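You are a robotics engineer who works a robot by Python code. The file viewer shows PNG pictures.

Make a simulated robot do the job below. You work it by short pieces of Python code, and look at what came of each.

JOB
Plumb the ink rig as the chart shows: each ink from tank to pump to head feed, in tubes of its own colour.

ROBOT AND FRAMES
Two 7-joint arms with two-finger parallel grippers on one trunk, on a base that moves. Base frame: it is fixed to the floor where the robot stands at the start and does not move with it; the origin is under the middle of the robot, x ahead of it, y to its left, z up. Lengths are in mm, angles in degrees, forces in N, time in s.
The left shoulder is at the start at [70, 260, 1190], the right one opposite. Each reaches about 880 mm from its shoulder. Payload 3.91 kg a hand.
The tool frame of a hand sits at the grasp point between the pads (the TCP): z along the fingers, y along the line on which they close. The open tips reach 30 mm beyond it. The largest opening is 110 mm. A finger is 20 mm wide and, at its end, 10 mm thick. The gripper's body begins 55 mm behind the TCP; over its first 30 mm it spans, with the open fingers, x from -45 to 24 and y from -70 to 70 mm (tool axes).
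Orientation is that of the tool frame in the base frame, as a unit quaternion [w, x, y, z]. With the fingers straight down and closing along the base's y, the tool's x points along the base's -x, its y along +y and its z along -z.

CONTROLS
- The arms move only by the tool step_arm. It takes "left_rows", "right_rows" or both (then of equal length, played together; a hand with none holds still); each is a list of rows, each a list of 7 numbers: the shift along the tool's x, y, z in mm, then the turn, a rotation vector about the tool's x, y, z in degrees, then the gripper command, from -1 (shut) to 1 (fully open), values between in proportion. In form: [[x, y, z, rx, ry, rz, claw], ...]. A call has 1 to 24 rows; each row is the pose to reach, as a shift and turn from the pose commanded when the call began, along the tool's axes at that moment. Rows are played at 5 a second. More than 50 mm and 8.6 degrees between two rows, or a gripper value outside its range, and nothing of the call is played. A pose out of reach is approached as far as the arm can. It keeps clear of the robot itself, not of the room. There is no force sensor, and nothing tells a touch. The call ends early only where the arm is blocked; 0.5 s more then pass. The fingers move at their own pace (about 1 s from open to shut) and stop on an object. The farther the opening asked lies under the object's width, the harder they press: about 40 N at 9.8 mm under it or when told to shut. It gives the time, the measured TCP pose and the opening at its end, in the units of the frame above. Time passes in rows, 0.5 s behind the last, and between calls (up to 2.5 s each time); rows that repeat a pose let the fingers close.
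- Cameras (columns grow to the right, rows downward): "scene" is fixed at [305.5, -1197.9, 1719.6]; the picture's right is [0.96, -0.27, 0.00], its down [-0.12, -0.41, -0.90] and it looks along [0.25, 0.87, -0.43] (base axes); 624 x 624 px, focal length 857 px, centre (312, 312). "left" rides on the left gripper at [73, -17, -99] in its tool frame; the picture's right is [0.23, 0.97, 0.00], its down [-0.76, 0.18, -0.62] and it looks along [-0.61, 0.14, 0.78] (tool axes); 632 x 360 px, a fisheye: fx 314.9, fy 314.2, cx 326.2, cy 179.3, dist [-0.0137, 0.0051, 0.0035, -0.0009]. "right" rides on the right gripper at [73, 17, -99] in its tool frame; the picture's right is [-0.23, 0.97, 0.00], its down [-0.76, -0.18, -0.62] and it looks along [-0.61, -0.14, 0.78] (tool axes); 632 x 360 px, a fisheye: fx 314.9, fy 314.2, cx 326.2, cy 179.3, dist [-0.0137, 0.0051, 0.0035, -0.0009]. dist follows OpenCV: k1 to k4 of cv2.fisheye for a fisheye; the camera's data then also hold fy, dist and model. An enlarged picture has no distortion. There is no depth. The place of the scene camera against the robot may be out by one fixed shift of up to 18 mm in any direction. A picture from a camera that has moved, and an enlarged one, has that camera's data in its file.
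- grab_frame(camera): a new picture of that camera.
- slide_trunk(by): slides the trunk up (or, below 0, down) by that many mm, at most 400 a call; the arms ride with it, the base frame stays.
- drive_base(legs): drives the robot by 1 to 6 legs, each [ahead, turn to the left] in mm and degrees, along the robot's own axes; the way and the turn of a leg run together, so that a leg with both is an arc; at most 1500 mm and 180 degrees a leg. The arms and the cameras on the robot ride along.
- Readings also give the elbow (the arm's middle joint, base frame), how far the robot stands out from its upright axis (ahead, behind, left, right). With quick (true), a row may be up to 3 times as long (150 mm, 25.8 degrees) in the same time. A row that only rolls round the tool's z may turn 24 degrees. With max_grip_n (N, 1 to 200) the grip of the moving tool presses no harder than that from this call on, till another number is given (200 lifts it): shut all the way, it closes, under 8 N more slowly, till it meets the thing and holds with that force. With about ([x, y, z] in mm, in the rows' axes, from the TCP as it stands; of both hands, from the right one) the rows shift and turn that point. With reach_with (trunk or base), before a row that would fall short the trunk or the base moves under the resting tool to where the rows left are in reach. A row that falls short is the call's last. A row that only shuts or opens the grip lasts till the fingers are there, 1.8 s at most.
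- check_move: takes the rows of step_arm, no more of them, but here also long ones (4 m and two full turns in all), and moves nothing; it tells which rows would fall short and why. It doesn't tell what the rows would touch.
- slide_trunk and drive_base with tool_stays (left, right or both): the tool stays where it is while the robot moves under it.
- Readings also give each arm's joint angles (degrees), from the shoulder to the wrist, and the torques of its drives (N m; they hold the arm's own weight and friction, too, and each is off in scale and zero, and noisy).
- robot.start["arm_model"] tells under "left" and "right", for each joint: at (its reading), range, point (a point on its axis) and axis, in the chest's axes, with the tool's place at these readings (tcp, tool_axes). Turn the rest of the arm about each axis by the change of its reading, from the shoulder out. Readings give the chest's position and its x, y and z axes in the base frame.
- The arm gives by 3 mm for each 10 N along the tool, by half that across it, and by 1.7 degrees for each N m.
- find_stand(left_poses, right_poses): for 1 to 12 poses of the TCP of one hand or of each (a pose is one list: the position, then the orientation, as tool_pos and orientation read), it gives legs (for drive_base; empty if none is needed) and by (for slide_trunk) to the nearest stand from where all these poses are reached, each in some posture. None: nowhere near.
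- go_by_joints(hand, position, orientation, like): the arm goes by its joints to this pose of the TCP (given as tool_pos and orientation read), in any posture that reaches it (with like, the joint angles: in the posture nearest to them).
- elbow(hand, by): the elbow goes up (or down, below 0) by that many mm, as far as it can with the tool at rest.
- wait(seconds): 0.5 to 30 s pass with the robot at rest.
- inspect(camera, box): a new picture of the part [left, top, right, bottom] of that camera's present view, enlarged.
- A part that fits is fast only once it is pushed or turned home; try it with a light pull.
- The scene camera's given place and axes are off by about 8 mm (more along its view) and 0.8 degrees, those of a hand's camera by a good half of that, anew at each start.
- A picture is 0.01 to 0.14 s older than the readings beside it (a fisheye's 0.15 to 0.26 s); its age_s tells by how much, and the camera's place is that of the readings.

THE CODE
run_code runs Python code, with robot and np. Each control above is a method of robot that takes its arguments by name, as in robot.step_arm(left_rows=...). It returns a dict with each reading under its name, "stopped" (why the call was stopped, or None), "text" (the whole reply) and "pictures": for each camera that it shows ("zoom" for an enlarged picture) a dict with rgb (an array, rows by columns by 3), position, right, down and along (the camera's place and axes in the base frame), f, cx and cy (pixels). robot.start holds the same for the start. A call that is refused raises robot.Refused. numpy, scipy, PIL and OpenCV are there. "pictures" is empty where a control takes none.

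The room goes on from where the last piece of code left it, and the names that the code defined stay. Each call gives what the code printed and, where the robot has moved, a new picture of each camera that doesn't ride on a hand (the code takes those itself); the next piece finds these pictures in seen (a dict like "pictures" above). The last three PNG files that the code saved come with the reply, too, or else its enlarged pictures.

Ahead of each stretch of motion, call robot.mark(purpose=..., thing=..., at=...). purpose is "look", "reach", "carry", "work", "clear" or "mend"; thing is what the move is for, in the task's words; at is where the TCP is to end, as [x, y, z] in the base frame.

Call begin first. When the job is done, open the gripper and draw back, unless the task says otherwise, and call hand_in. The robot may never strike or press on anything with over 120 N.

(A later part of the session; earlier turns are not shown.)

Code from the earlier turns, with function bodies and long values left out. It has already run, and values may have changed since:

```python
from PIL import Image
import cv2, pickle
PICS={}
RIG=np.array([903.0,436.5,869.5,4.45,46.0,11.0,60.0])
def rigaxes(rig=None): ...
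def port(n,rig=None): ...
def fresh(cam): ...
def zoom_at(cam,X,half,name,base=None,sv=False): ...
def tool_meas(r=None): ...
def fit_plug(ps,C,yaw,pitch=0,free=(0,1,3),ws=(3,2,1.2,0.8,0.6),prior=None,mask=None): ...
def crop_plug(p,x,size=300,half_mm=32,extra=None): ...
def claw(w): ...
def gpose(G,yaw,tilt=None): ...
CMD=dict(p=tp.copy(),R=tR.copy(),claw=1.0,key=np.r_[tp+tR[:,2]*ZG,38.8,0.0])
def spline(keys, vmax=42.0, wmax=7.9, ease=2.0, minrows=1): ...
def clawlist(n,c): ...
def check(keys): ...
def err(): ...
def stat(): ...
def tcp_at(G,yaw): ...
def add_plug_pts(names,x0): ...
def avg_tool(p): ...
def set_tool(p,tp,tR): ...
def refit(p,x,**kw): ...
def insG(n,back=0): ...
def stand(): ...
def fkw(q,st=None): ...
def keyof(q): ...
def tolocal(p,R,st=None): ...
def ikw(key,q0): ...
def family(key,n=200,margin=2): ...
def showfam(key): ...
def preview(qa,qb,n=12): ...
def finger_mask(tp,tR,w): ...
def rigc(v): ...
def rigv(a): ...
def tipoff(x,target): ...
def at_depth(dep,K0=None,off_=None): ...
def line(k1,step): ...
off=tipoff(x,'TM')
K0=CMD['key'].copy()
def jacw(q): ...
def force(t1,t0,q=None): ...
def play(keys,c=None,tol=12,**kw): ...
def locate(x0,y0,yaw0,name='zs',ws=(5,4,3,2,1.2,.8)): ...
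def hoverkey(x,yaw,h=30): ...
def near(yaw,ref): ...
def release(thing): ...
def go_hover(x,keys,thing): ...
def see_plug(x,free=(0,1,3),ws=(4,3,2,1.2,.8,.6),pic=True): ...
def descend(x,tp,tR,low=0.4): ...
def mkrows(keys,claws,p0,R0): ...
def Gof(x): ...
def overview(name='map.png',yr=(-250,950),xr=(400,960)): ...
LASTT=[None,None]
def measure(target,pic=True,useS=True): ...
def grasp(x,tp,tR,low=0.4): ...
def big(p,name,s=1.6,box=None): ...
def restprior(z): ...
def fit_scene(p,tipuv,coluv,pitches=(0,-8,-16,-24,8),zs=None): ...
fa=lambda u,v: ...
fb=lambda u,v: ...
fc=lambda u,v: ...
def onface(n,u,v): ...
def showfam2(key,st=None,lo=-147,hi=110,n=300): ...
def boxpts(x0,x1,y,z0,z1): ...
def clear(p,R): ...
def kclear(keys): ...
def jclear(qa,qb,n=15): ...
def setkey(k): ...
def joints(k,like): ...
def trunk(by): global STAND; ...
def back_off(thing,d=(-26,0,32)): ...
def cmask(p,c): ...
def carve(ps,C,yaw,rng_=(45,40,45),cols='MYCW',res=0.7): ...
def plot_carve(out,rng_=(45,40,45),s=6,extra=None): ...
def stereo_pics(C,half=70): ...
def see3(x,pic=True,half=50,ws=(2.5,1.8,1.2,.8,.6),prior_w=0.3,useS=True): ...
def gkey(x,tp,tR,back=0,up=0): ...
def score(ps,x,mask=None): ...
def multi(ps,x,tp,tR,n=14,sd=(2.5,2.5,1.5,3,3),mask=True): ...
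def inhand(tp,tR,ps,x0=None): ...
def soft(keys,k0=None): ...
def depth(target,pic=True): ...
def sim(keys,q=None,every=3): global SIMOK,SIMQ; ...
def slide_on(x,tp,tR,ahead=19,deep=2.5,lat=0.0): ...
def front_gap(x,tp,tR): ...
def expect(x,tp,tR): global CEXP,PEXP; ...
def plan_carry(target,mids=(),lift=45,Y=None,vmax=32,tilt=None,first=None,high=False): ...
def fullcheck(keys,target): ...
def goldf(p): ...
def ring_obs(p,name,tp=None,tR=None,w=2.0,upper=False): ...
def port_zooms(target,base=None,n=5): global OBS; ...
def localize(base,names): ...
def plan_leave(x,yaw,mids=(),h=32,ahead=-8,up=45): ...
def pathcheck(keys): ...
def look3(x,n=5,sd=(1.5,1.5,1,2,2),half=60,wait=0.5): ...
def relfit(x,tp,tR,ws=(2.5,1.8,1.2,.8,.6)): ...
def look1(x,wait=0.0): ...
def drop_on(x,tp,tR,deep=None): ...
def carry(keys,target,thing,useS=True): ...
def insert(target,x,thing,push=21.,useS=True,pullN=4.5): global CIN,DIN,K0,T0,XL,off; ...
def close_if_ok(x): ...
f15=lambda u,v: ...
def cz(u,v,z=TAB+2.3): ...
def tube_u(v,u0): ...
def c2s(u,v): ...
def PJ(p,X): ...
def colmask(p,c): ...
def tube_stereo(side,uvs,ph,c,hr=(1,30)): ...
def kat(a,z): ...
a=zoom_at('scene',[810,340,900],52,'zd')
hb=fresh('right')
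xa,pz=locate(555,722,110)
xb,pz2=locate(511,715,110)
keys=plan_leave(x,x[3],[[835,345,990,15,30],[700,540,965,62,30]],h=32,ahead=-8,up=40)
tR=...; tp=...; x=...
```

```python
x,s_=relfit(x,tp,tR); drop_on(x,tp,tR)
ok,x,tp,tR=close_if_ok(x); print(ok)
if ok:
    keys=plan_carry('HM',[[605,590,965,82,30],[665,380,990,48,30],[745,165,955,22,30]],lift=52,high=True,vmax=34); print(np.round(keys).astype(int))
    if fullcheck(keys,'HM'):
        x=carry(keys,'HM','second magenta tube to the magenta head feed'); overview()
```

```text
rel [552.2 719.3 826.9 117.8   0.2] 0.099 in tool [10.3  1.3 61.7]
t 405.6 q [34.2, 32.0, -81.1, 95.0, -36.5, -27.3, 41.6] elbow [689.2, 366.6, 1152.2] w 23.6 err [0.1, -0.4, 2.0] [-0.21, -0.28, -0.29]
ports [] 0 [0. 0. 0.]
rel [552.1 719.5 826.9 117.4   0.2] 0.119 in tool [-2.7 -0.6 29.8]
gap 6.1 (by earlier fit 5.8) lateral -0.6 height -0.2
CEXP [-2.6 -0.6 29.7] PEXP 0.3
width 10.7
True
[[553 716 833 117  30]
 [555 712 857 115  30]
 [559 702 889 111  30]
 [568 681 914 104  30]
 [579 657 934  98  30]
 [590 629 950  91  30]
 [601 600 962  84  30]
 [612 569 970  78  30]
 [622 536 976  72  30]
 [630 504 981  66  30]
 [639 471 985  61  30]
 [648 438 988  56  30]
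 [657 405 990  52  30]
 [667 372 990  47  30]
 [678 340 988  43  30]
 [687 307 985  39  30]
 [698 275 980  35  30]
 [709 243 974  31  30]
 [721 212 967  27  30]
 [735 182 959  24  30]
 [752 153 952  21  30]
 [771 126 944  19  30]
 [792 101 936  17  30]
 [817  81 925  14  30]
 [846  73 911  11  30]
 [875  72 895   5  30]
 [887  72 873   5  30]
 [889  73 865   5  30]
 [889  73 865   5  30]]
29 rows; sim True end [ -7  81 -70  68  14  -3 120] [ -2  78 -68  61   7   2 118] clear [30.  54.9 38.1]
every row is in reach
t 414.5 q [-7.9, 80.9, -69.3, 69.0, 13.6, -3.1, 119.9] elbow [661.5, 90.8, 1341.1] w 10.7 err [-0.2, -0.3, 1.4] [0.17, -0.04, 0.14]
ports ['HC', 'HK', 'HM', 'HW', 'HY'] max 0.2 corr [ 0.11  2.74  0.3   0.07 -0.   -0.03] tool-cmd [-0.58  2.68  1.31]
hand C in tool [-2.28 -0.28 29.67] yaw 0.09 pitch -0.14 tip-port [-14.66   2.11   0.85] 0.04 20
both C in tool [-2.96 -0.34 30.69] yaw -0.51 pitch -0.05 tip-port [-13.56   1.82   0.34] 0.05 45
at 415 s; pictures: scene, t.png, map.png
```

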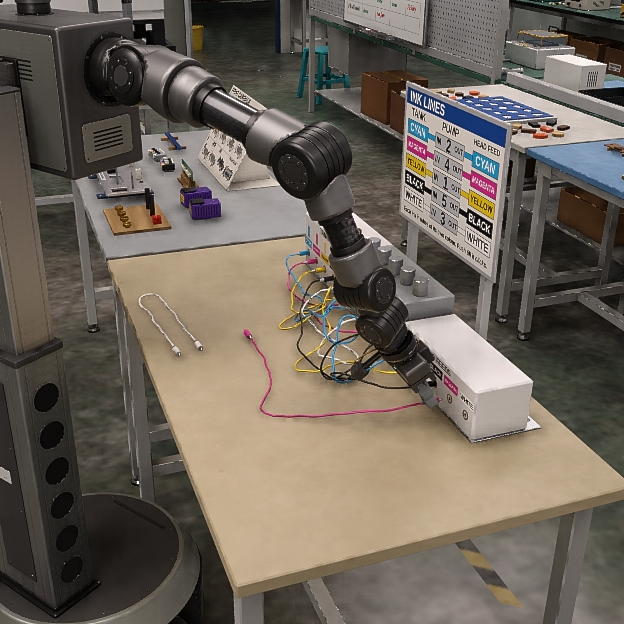

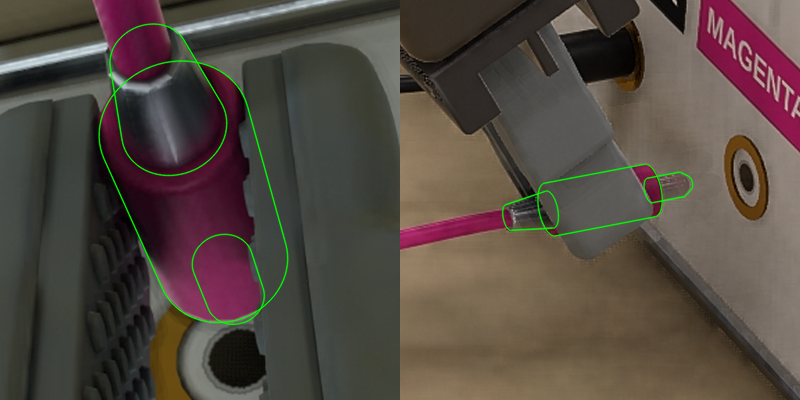

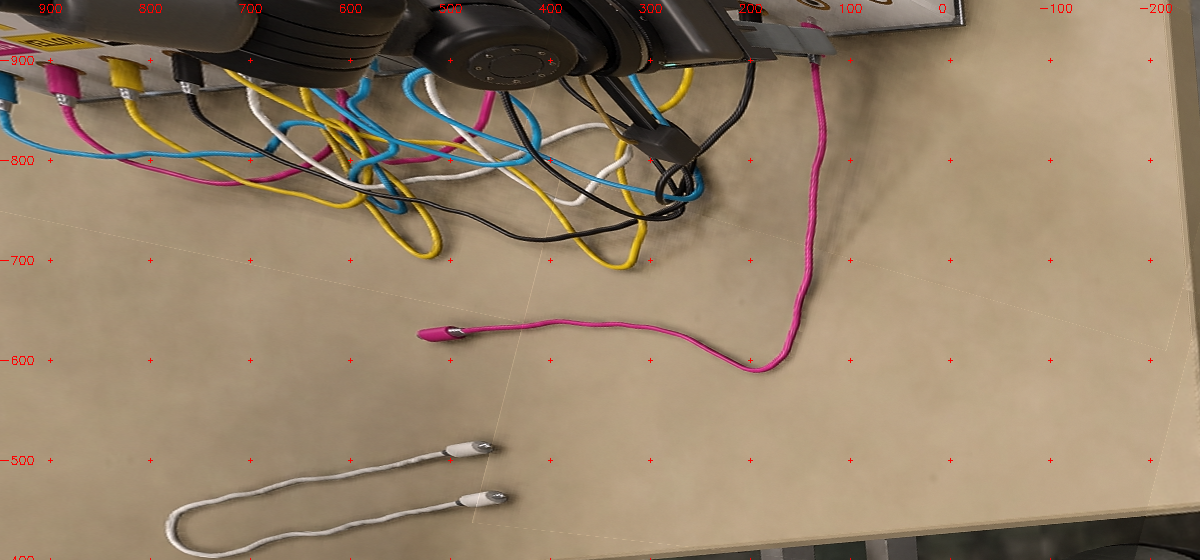

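```python
print(insert('HM',x,'second magenta tube into the magenta head feed',pullN=6.5))
overview()
```

```text
at mouth [-2.62, 0.36, 1.79] pitch 0.0 5 0.2
at mouth [-2.81, 0.01, 0.51] pitch 0.0 4 0.2
tip-port [ 9.82 -0.28 -2.23] pitch -1.42 | F [19.2   0.72 -1.43] ports 3 0.2
tip-port [ 9.94 -0.35 -1.75] pitch 0.38 | F [-2.9   0.22 -1.69] ports 3 0.2
True
at 419 s; pictures: scene, t.png, map.png
```

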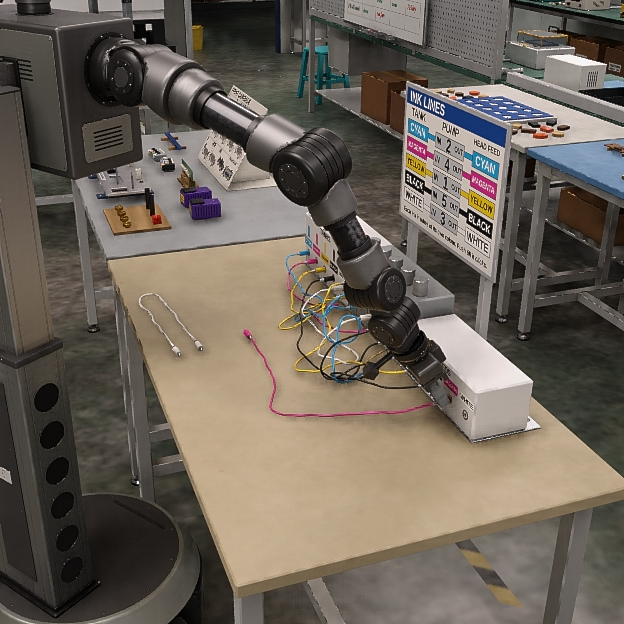

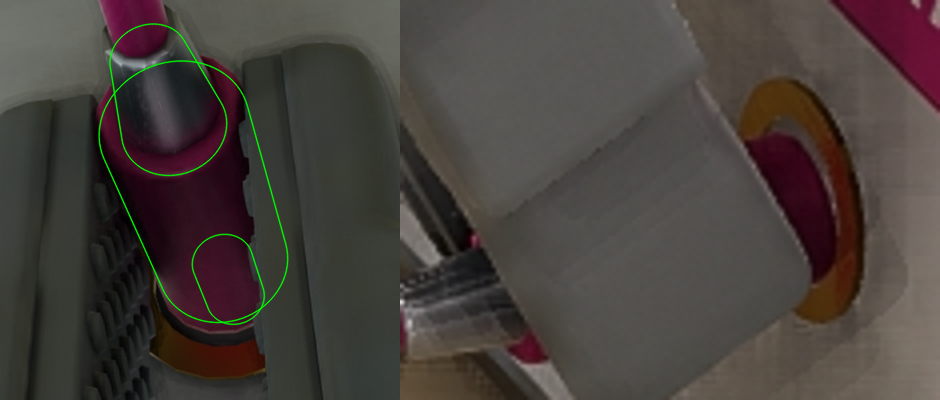

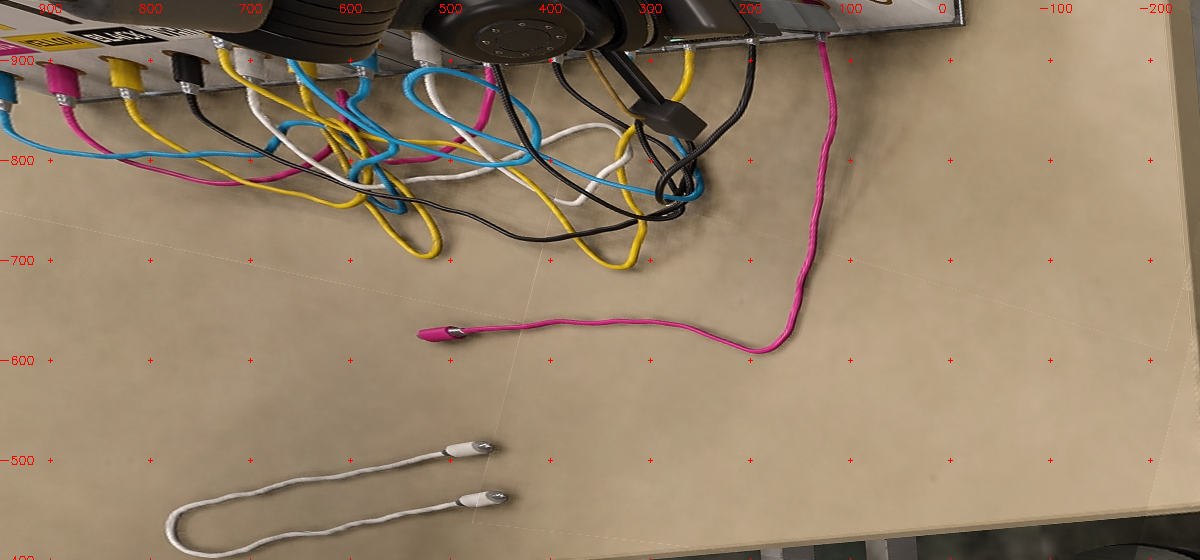

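```python
def seatpic(n,half=16,gain=1.4):
    a=zoom_at('scene',port(n),half,'za'); im=np.clip(np.asarray(a['rgb'])*gain,0,255).astype(np.uint8).copy(); nx,ny,nz=rigaxes()
    for back,col in [(0,(0,255,0))]:
        for t in np.linspace(0,2*np.pi,30): cv2.circle(im,tuple(int(round(v)) for v in PJ(a,port(n)-nx*back+6*(np.cos(t)*ny+np.sin(t)*nz))),1,col,-1)
    return im
Image.fromarray(np.hstack([seatpic('HM'),seatpic('HY')])).save('a.png')
xm=measure('HM')[0]; print(K0,off,CMD['key'],CMD['key'][:3]-at_depth(0)[:3])
```

```text
ports ['HC', 'HK', 'HW', 'HY'] max 0.2 corr [-0.44  1.89  0.47 -0.07 -0.01 -0.09] tool-cmd [2.26 2.63 0.9 ]
hand C in tool [-2.91 -0.28 29.34] yaw 0.14 pitch 10.0 tip-port [ 8.88 -0.05  3.14] 0.04 17
both C in tool [-3.36 -0.32 29.97] yaw 0.07 pitch 10.27 tip-port [ 9.56 -0.11  2.93] 0.09 43
[900.2  72.  863.2   5.   30. ] [-2.8  0.   0.4] [909.3  72.8 862.8   5.   30. ] [6.3 0.6 0. ]
at 419 s; pictures: a.png, t.png
```

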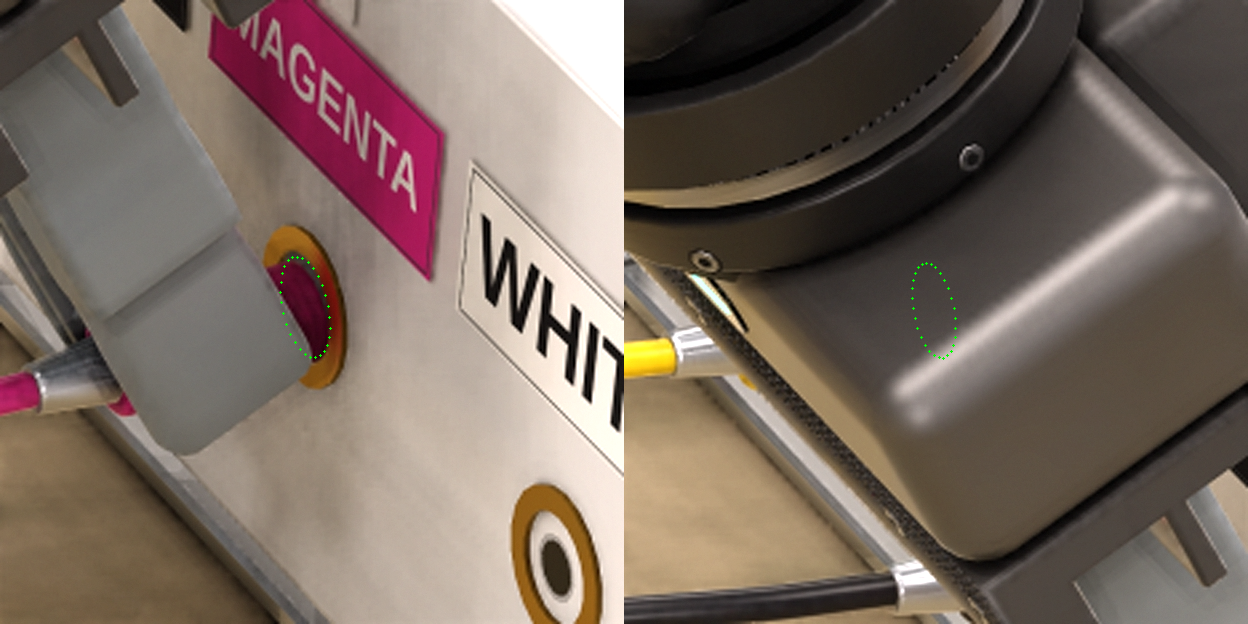

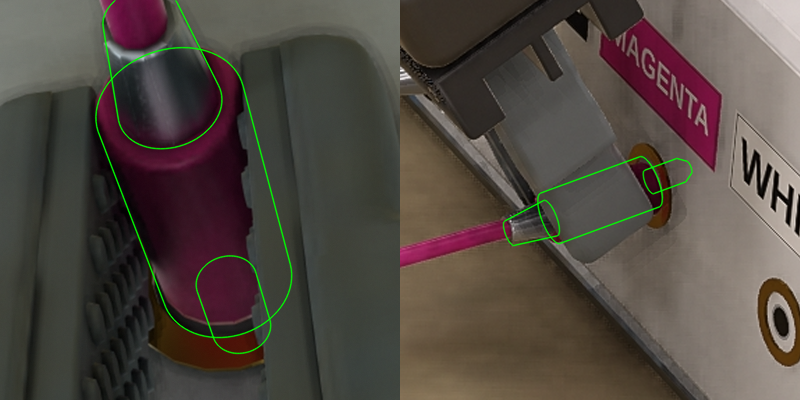

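```python
robot.mark(purpose='work',thing='second magenta tube into the magenta head feed',at=tcp_at(insG('HM'),RIG[3]))
off[2]-=2.6; off[1]-=0.2
play([at_depth(d) for d in [9.5,11,15,19.5,21]],tol=18); d=depth('HM'); xm=measure('HM')[0]
Image.fromarray(seatpic('HM')).save('a.png')
```

```text
tip-port [10.08 -0.32 -1.49] pitch -1.59 | F [16.45 -1.1   2.79] ports 3 0.2
ports ['HC', 'HK', 'HW', 'HY'] max 0.2 corr [ 0.28  1.51  0.14  0.12 -0.    0.03] tool-cmd [-11.33   1.05  -0.06]
hand C in tool [-2.64 -0.29 29.38] yaw 0.16 pitch 4.7 tip-port [ 9.1  -0.08  1.98] 0.04 17
both C in tool [-2.97 -0.44 29.94] yaw -2.09 pitch 2.53 tip-port [ 9.69 -1.1   0.79] 0.06 40
at 421 s; pictures: scene, t.png, a.png
```

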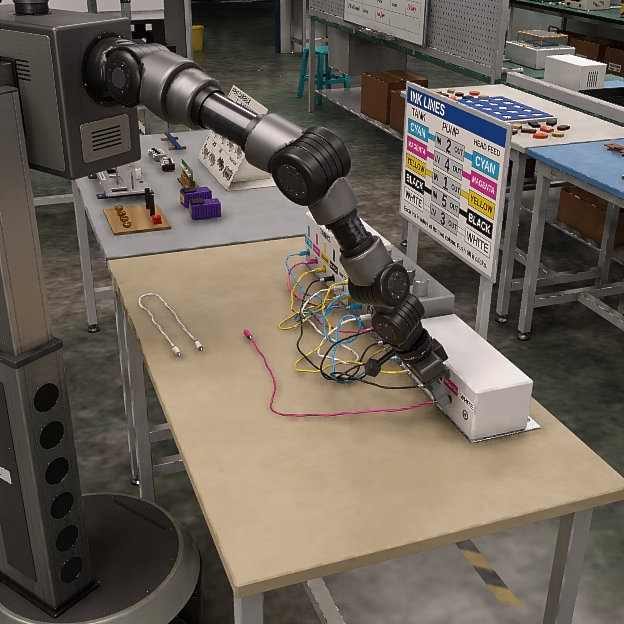

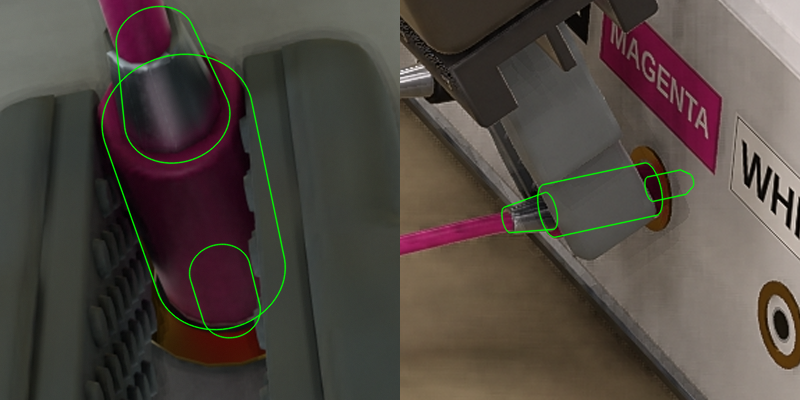

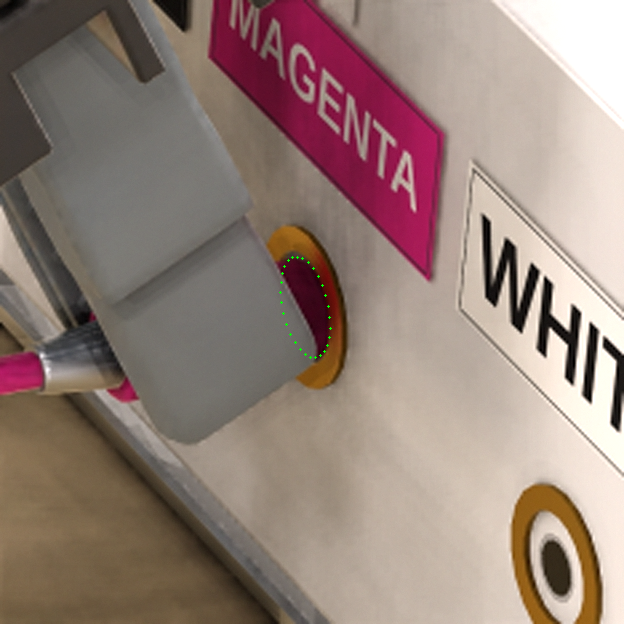

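```python
off[2]-=0.5
play([at_depth(d) for d in [15,9.5,6.8]],tol=18); d=depth('HM')
Image.fromarray(seatpic('HM')).save('a.png')
```

```text
tip-port [10.31 -0.31 -0.2 ] pitch 0.04 | F [-4.08  0.62  3.98] ports 3 0.2
at 422 s; pictures: scene, t.png, a.png
```

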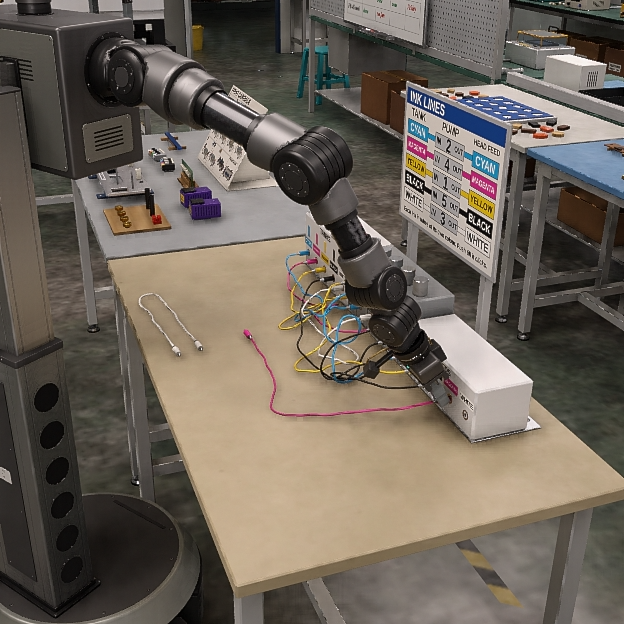

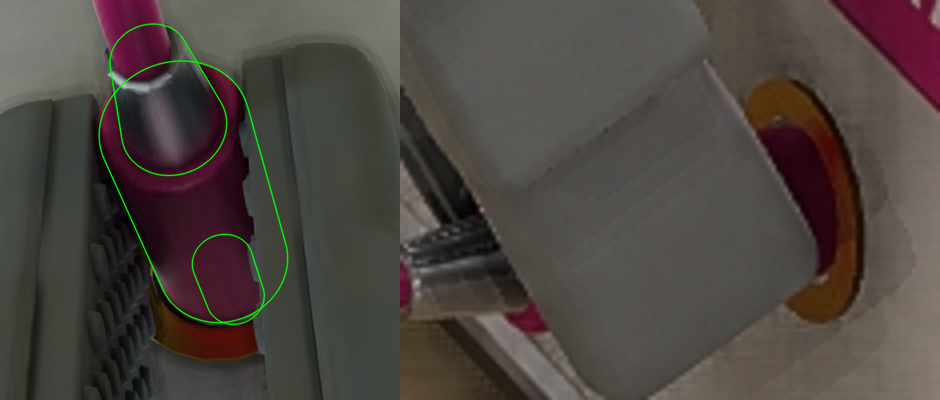

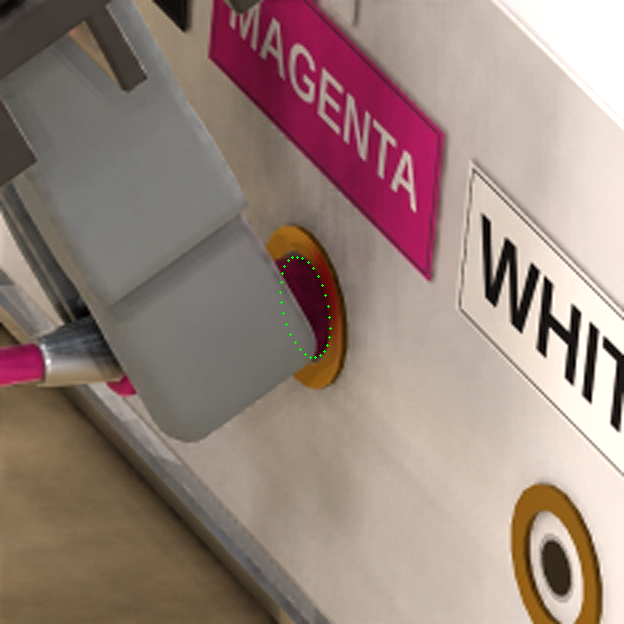

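```python
WOPEN=24
x,pz=locate(626,512,95)
keys=plan_leave(x,x[3],[[790,130,950,25,30],[670,330,955,62,30]],h=32,ahead=-8,up=40)
print(np.round(keys).astype(int))
Image.fromarray(crop_plug(pz,x,450,45)).save('t.png')
if pathcheck(keys):
    release('second magenta tube, seated in the head feed'); go_hover(x,keys,'second magenta tube, second plug'); x,tp,tR=look3(x); big(fresh('right'),'hand.png',2)
```

```text
plug [625.2 503.9 826.4  97.2   0. ] 0.06 96
[[908  72 875   5  30]
 [895  71 902   5  30]
 [865  79 926   8  30]
 [832  98 940  15  30]
 [800 122 949  23  30]
 [770 150 951  30  30]
 [745 183 953  37  30]
 [723 218 954  43  30]
 [703 254 954  49  30]
 [686 291 955  56  30]
 [670 329 955  62  30]
 [658 368 952  67  30]
 [647 406 945  72  30]
 [638 444 934  76  30]
 [630 479 918  82  30]
 [626 494 894  89  30]
 [626 494 868  95  30]
 [626 494 859  97  30]
 [626 494 859  97  30]]
19 rows; sim True [  5  64 -61 113 -20 -22  38] clear [81.2 48.8 32. ]
every row is in reach
t 426.9 q [8.3, 64.9, -65.9, 113.4, -17.6, -22.0, 38.7] elbow [666.2, 146.7, 1244.8] w 24.8 err [0.3, -0.9, 0.5] [0.07, -0.06, -0.07]
ports ['I1', 'I2', 'O1', 'TK', 'TW'] 0.2 [-0.3  0.7  0.3]
0.1 [625.1 502.3 826.9  97.2  -0.5] in tool [ 9.3  0.4 60.9]
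0.1 [625.1 502.3 826.9  97.2  -0.5] in tool [ 9.3  0.4 60.9]
0.1 [625.1 502.3 826.9  97.2  -0.5] in tool [ 9.3  0.4 60.9]
at 427 s; pictures: scene, t.png, hand.png
```

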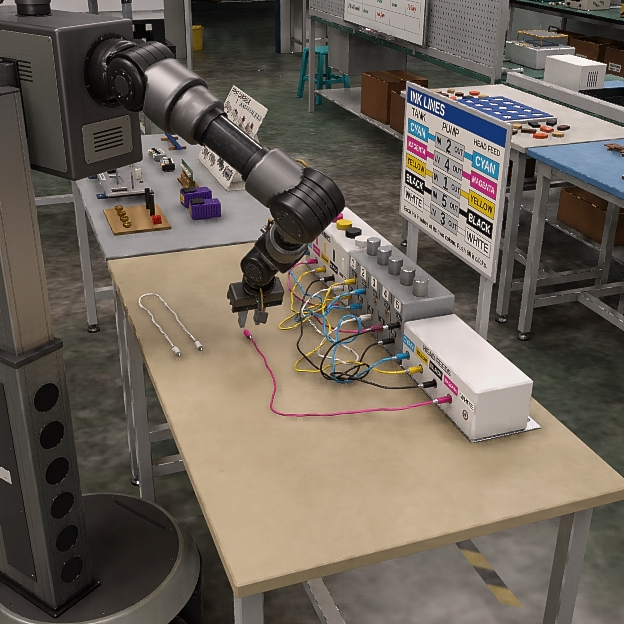

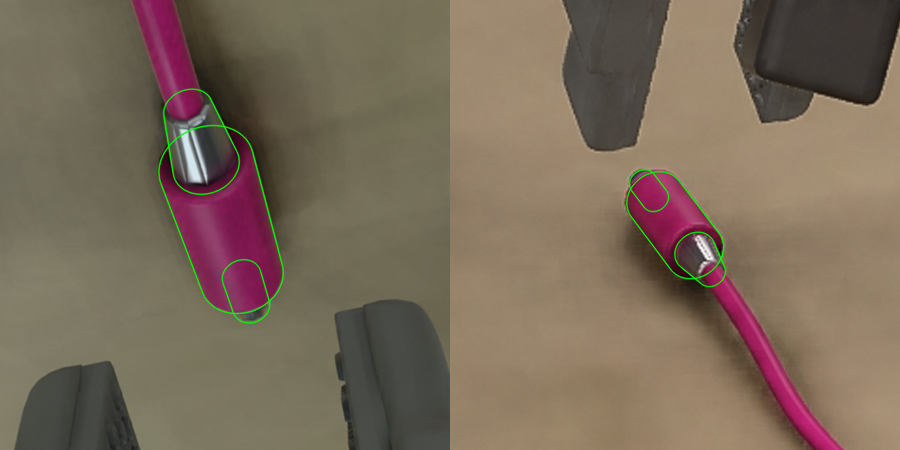

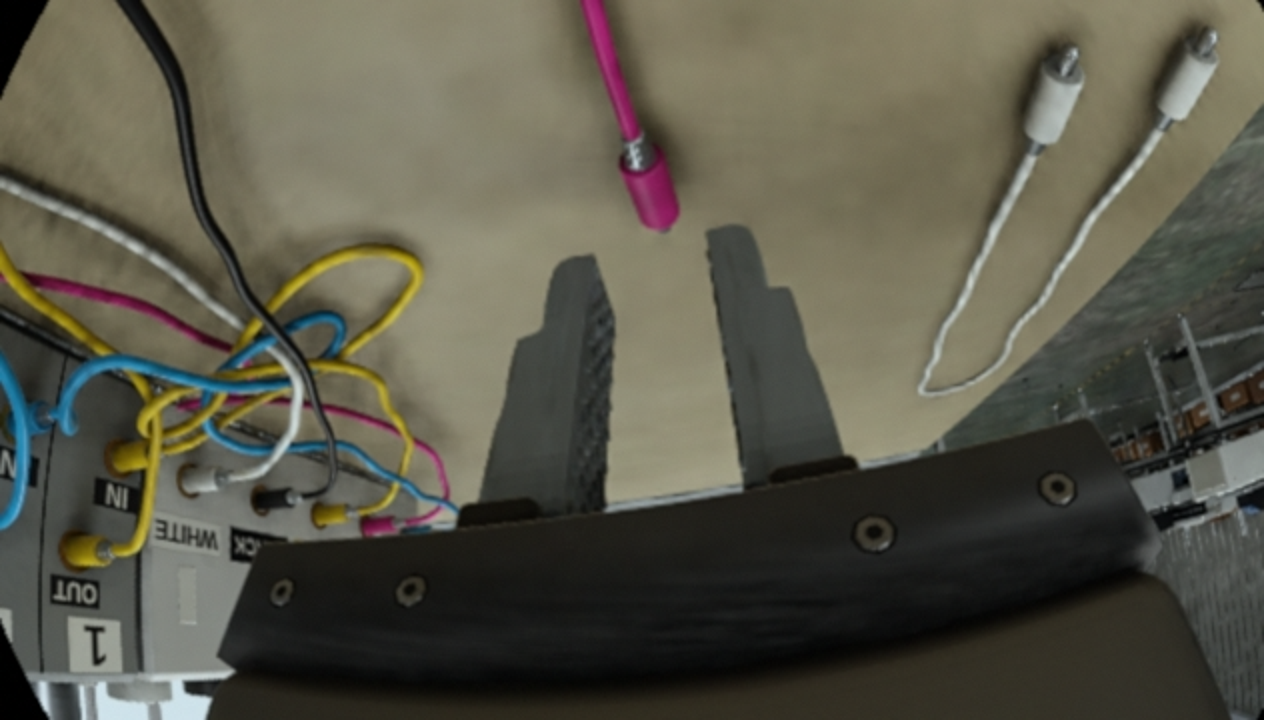

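```python
x,s_=relfit(x,tp,tR); drop_on(x,tp,tR)
ok,x,tp,tR=close_if_ok(x); print(ok)
if ok:
    keys=plan_carry('O4',[[700,440,960,52,30]],lift=56,high=True); print(np.round(keys).astype(int))
    if fullcheck(keys,'O4'):
        x=carry(keys,'O4','second magenta tube to pump 4 OUT'); a=zoom_at('scene',[780,330,870],70,'zc'); big(a,'c.png',1.8)
```

```text
rel [625.1 502.  826.9  97.3  -0.5] 0.051 in tool [ 9.6  0.3 60.8]
t 428.6 q [7.9, 60.7, -66.4, 107.2, -16.8, -20.5, 36.1] elbow [658.3, 159.5, 1220.7] w 24.8 err [-0.3, 0.4, 1.0] [0.16, 0.24, -0.17]
ports [] 0 [0. 0. 0.]
rel [625.2 502.3 826.9  97.2  -0.5] 0.095 in tool [-2.2 -0.5 29.4]
gap 5.5 (by earlier fit 5.2) lateral -0.5 height -0.3
CEXP [-2.1 -0.5 29.4] PEXP -0.2
width 10.8
True
[[626 499 833  97  29]
 [628 497 856  95  29]
 [635 492 886  91  29]
 [646 483 912  84  30]
 [657 474 931  77  30]
 [669 464 945  69  30]
 [682 454 954  61  30]
 [697 443 960  54  30]
 [713 429 960  46  30]
 [730 412 961  38  30]
 [750 395 961  31  30]
 [772 378 962  23  30]
 [798 364 962  16  30]
 [828 361 958   9  30]
 [853 360 940   5  30]
 [863 360 919   5  30]
 [864 360 912   5  30]
 [864 360 912   5  30]]
18 rows; sim True end [ 12  74 -55 106 -24 -47 123] [ 15  72 -53 100 -28 -43 122] clear [29.4 76.5 59.6]
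every row is in reach
t 434.4 q [11.9, 73.9, -55.1, 106.7, -24.5, -47.1, 123.6] elbow [682.9, 128.1, 1303.6] w 10.8 err [-1.2, -0.3, 0.4] [0.16, 0.07, 0.14]
ports ['I3', 'I4', 'I5', 'O3', 'O4', 'O5'] max 0.3 corr [-0.23  1.05 -0.39  0.07  0.03  0.01] tool-cmd [-1.48  1.09  0.72]
hand C in tool [-2.14 -0.24 29.44] yaw 0.14 pitch 0.58 tip-port [-15.33   0.68   0.62] 0.02 19
both C in tool [-2.87 -0.21 30.32] yaw 0.03 pitch 0.82 tip-port [-14.26   0.67   0.32] 0.07 53
at 434 s; pictures: scene, t.png, c.png
```

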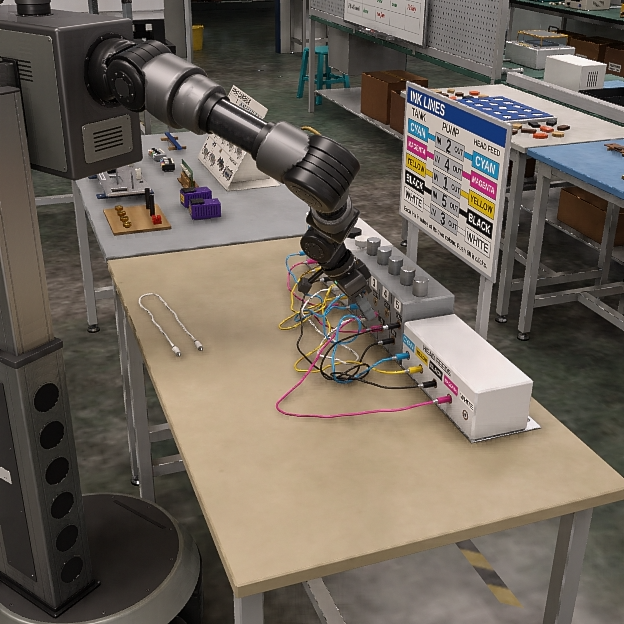

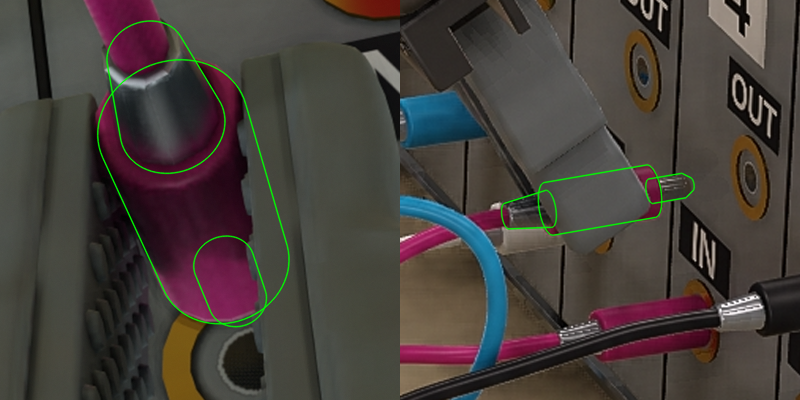

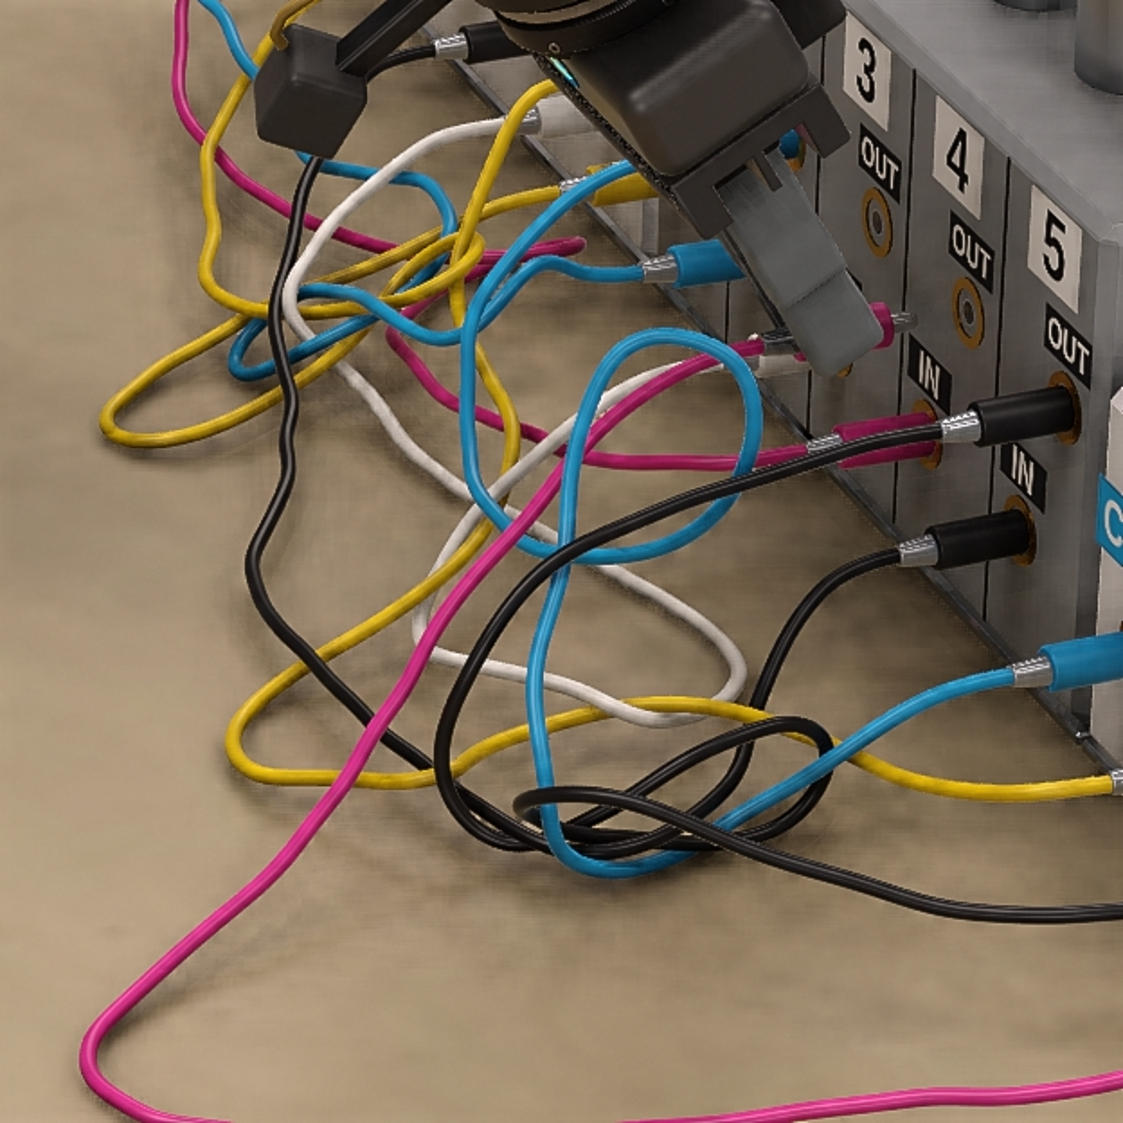

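```python
print(insert('O4',x,'second magenta tube into pump 4 OUT',pullN=6.5))
Image.fromarray(seatpic('O4')).save('a.png')
xa,pz=locate(512,477,-75); xb,pz2=locate(462,465,-80)
Image.fromarray(np.hstack([crop_plug(pz,xa,450,45),crop_plug(pz2,xb,450,45)])).save('b.png')
```

```text
at mouth [-2.25, 0.8, -0.0] pitch 0.8 6 0.3
tip-port [10.24  0.11 -0.34] pitch -0.32 | F [15.84 -0.18 -0.23] ports 3 0.3
tip-port [10.18  0.07 -0.01] pitch 0.77 | F [-2.9   0.18  1.34] ports 3 0.3
True
plug [510.5 476.8 826.4 -79.9   0. ] 0.12 96
plug [460.6 463.  826.4 -79.4   0. ] 0.1 97
at 438 s; pictures: scene, t.png, a.png, b.png
```

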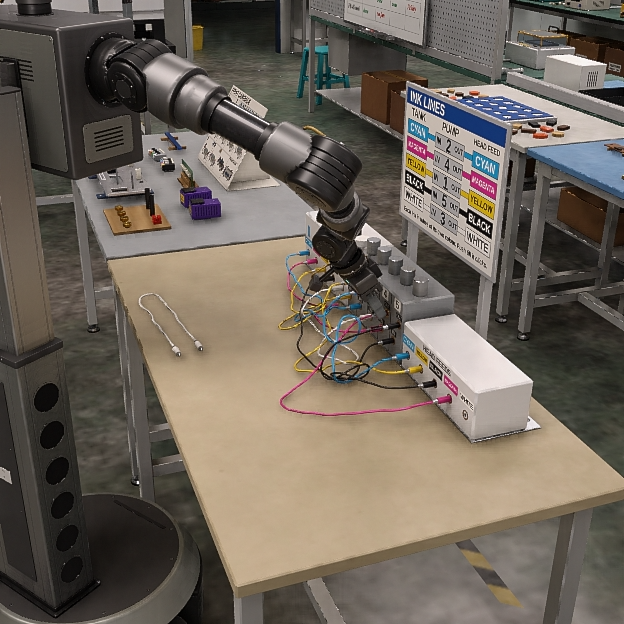

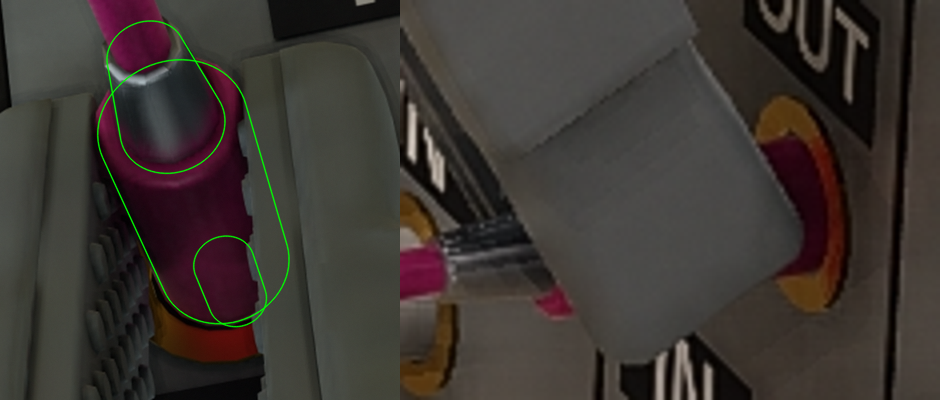

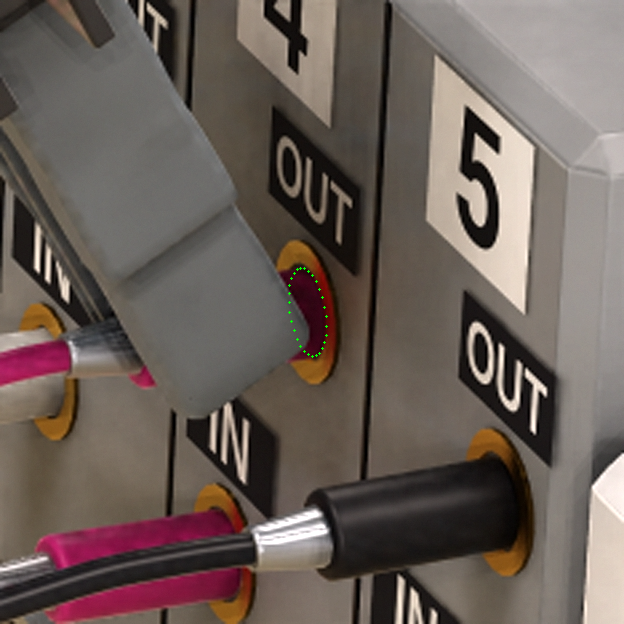

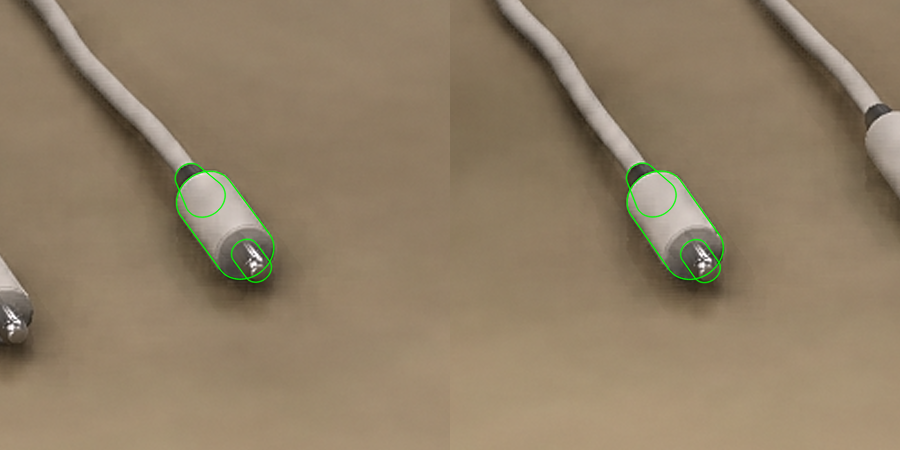

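```python
print([j['range'] for j in robot.start['arm_model']['right']['joints']] if 'joints' in robot.start['arm_model']['right'] else robot.start['arm_model']['right'])
x=xa.copy()
for yaw in (-80,280):
    mids=[[820,400,990,5+(yaw-5)*0.08,30],[660,450,970,5+(yaw-5)*0.5,30]]
    keys=plan_leave(x,yaw,mids,h=32,ahead=-8,up=40); print(yaw,pathcheck(keys)); print(np.round(np.array(SIMQ)[::4]).astype(int))
```

```text
{'at': [136.02, 14.74, -88.16, 112.47, -83.65, 46.19, -168.77], 'range': [[-66.0, 170.0], [-23.0, 147.0], [-147.0, 147.0], [2.0, 144.0], [-84.0, 84.0], [-115.0, 115.0], [-172.0, 172.0]], 'point': [[69.8, -187.9, 0.1], [69.8, -260.3, 0.1], [146.0, -289.2, 79.1], [328.6, -326.6, 269.8], [323.1, -92.6, 274.5], [377.9, -81.7, 220.8], [377.9, -81.7, 165.8]], 'axis': [[0.0, -1.0, -0.0001], [0.7197, 0.0001, -0.6943], [0.6714, -0.2545, 0.696], [-0.725, -0.031, 0.688], [0.6791, 0.1342, 0.7217], [-0.1942, 0.981, 0.0004], [0.0, 0.0004, -1.0]], 'slides': [False, False, False, False, False, False, False], 'tcp': [377.9, -81.6, 30.8], 'tool_axes': [[-1.0, 0.0006, 0.0], [0.0006, 1.0, 0.0004], [0.0, 0.0004, -1.0]]}
17 rows; sim False [  -7   28  -55  114   16 -115  160] clear [65.8 48.8 32. ]
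right hand would fall short: row 9, 10, 11, 12, 13, 14, 15, 16, 17 (row 9: the arm would meet the robot's body; short by 20.0 mm and 4.0 degrees; another posture of the arm reaches the last pose; with reach_with the robot looks for a place from which the rows are in reach)
-80 False
[[  16   74  -56  104  -28  -45  125]
 [   7   61  -26  126  -84  -63  172]
 [  -8  -17   34  135  -84 -115  115]
 [ -25  -19   18  131  -84 -115  159]
 [  -7   28  -55  114   16 -115  160]]
40 rows; sim True [  58    7 -127  107  -84  -21  -39] clear [53.4 48.8 32. ]
every row is in reach
280 True
[[  15   74  -56  104  -28  -45  125]
 [  15   83  -55  123  -27  -43  114]
 [  10   87  -58  124  -14  -27   82]
 [  12   87  -58  121  -22  -10   57]
 [  18   81  -56  117  -42    1   34]
 [  29   71  -57  115  -65    3   13]
 [  37   58  -64  116  -83   -2   -2]
 [  53   44  -90  118  -84   -6  -10]
 [  60   26 -109  117  -84  -10  -18]
 [  60   10 -124  111  -84  -17  -32]]
at 438 s; pictures: scene
```

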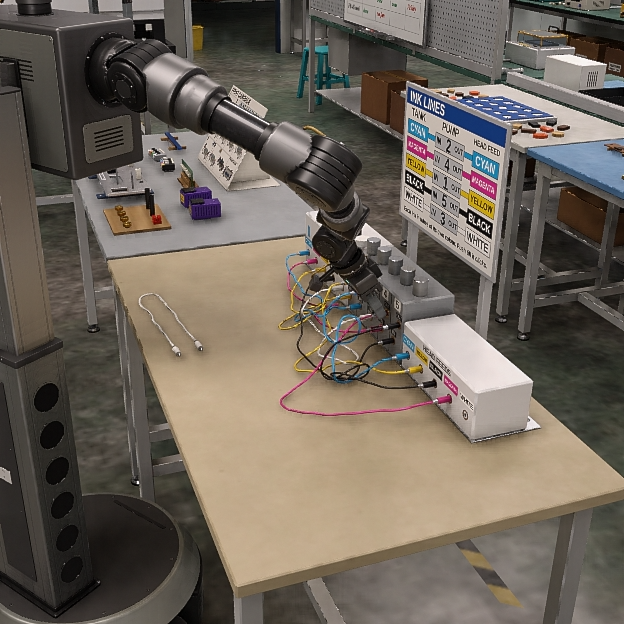

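```python
x=xa.copy(); x[3]=280
mids=[[820,400,990,27,30],[660,450,970,142,30]]
keys=plan_leave(x,280,mids,h=32,ahead=-8,up=40)
kg=np.r_[Gof(x),280,30]; _k=CMD['key'].copy(); CMD['key']=kg
kc=plan_carry('O3',[[550,455,925,215,30],[640,440,965,135,30],[745,425,968,55,30]],lift=50,high=True); CMD['key']=_k
allk=np.vstack([keys,kg[None],kc,np.r_[kc[-1][:3]+rigaxes()[0]*36,kc[-1][3:]]])
sim(allk,every=0); print(SIMOK); print(np.round(np.array(SIMQ)[38::4]).astype(int),np.round(SIMQ[-1])); print(check(allk))
s=showfam2(kg)
```

```text
True
[[  58    7 -127  107  -84  -21  -39]
 [  58    9 -127  107  -83  -21  -39]
 [  64   25 -119  116  -78  -12  -25]
 [  64   41 -113  118  -70   -6  -14]
 [  63   57 -108  119  -60   -1   -2]
 [  61   71 -104  120  -49    2   12]
 [  55   81 -103  121  -33   -1   30]
 [  50   86 -105  123  -16  -11   50]
 [  48   85 -106  125   -4  -28   73]
 [  49   81 -104  126   -7  -48  103]
 [  56   70 -101  113  -35  -53  147]
 [  55   67 -101  101  -29  -45  141]] [  55.   67. -101.  101.  -29.  -45.  141.]
every row is in reach
   [  63   -2 -146  103  -63  -16  -39] [ 663  608 1233]
   [  54    8 -127  100  -82  -24  -45] [ 675  543 1189]
   [  53    9 -126  100  -83  -24  -45] [ 675  540 1187]
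at 438 s; pictures: scene
```

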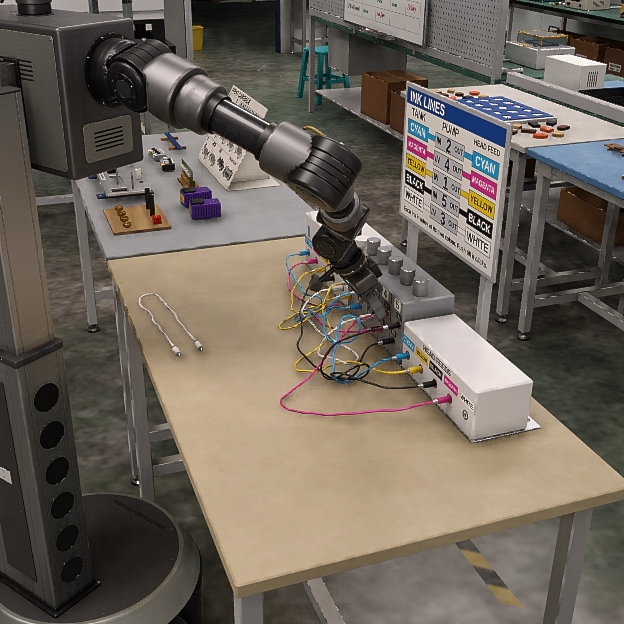

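```python
WOPEN=25
print(np.round(keys).astype(int)[::3])
release('second magenta tube, seated in pump 4 OUT'); go_hover(x,keys,'second white tube, first plug'); x,tp,tR=look3(x)
```

```text
[[883 361 920   5  30]
 [835 386 984  18  30]
 [797 410 990  41  30]
 [762 423 987  64  30]
 [730 433 983  87  30]
 [701 440 978 110  30]
 [671 447 972 133  30]
 [639 455 966 156  30]
 [602 465 958 180  30]
 [565 474 948 203  30]
 [534 481 934 226  30]
 [513 486 915 249  30]
 [509 487 883 272  30]
 [509 487 859 280  30]]
t 447.4 q [62.0, 3.1, -134.7, 107.8, -75.7, -17.5, -37.3] elbow [680.2, 584.7, 1230.9] w 24.5 err [-1.0, -0.8, -1.0] [-0.11, 0.1, -0.2]
ports ['HC', 'HK', 'I5', 'O5'] 0.2 [0.4 0.4 0.5]
0.143 [510.  476.  827.1 279.6   0.4] in tool [ 5.8 -0.3 61.5]
0.143 [510.  476.  827.1 279.6   0.4] in tool [ 5.8 -0.3 61.5]
0.143 [510.  476.  827.1 279.6   0.4] in tool [ 5.8 -0.3 61.5]
at 448 s; pictures: scene, t.png
```

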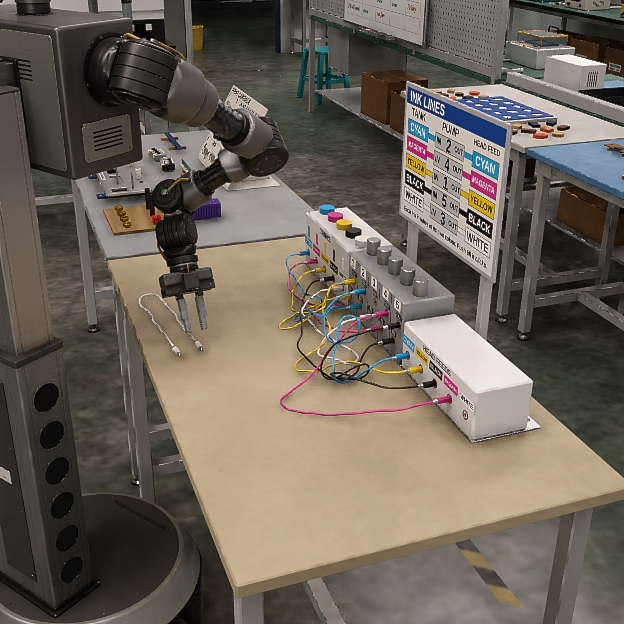

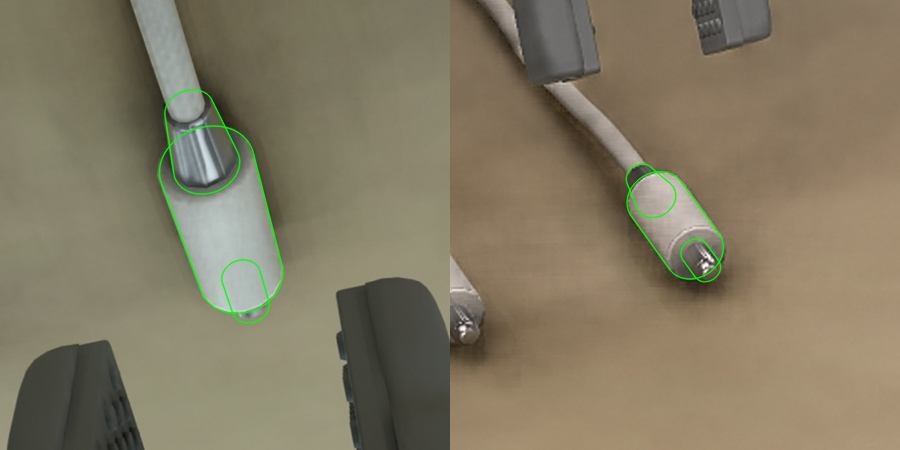

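```python
x,s_=relfit(x,tp,tR); drop_on(x,tp,tR)
ok,x,tp,tR=close_if_ok(x); print(ok)
if ok:
    keys=plan_carry('O3',[[590,475,925,225,30],[675,465,965,140,30],[755,440,970,55,30]],lift=50,high=True); print(np.round(keys).astype(int)[::2])
    if fullcheck(keys,'O3'):
        x=carry(keys,'O3','second white tube to pump 3 OUT'); overview()
```

```text
rel [509.9 476.3 827.1 279.8   0.4] 0.093 in tool [ 6.1 -0.4 61.4]
t 449.0 q [58.6, 3.4, -136.5, 101.5, -73.4, -19.3, -41.8] elbow [673.6, 574.3, 1213.3] w 24.5 err [0.8, 0.8, 0.9] [-0.13, -0.31, -0.08]
ports ['HC', 'HK', 'I5', 'O5'] 0.3 [-0.   0.1  0.1]
rel [510.2 476.6 827.1 279.7   0.4] 0.088 in tool [-1.9 -0.9 30.6]
gap 5.8 (by earlier fit 6.1) lateral -0.9 height 0.9
CEXP [-2.  -1.  30.7] PEXP 0.1
width 10.7
True
[[511 478 834 279  30]
 [525 477 884 272  30]
 [548 477 905 257  30]
 [570 476 916 241  30]
 [589 475 925 226  30]
 [607 474 935 210  30]
 [623 472 944 195  30]
 [638 471 953 179  30]
 [653 469 959 164  30]
 [667 466 964 148  30]
 [682 464 966 133  30]
 [696 460 967 117  30]
 [710 456 968 102  30]
 [724 451 969  86  30]
 [739 446 970  71  30]
 [755 440 970  55  30]
 [769 432 969  40  30]
 [785 422 967  24  30]
 [820 418 958   9  30]
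 [857 420 921   5  30]
 [858 420 913   5  30]]
41 rows; sim True end [  59   67 -110  107  -27  -50  145] [  61   66 -109  101  -28  -45  143] clear [29.9 74.3 57.6]
every row is in reach
t 459.7 q [61.0, 67.2, -111.0, 108.3, -28.1, -50.7, 146.1] elbow [753.6, 211.1, 1331.8] w 10.7 err [-1.1, 1.1, 1.4] [0.13, 0.07, 0.25]
ports ['I2', 'I3', 'I4', 'O2', 'O3', 'O4'] max 0.3 corr [-1.27  0.98 -0.06  0.01  0.   -0.02] tool-cmd [-1.98  2.59  1.6 ]
hand C in tool [-1.95 -0.24 30.83] yaw 0.17 pitch -0.06 tip-port [-15.76   2.2    1.13] 0.02 19
both C in tool [-3.01 -0.51 32.75] yaw 0.09 pitch 0.98 tip-port [-13.88   1.91   0.4 ] 0.08 59
at 460 s; pictures: scene, t.png, map.png
```

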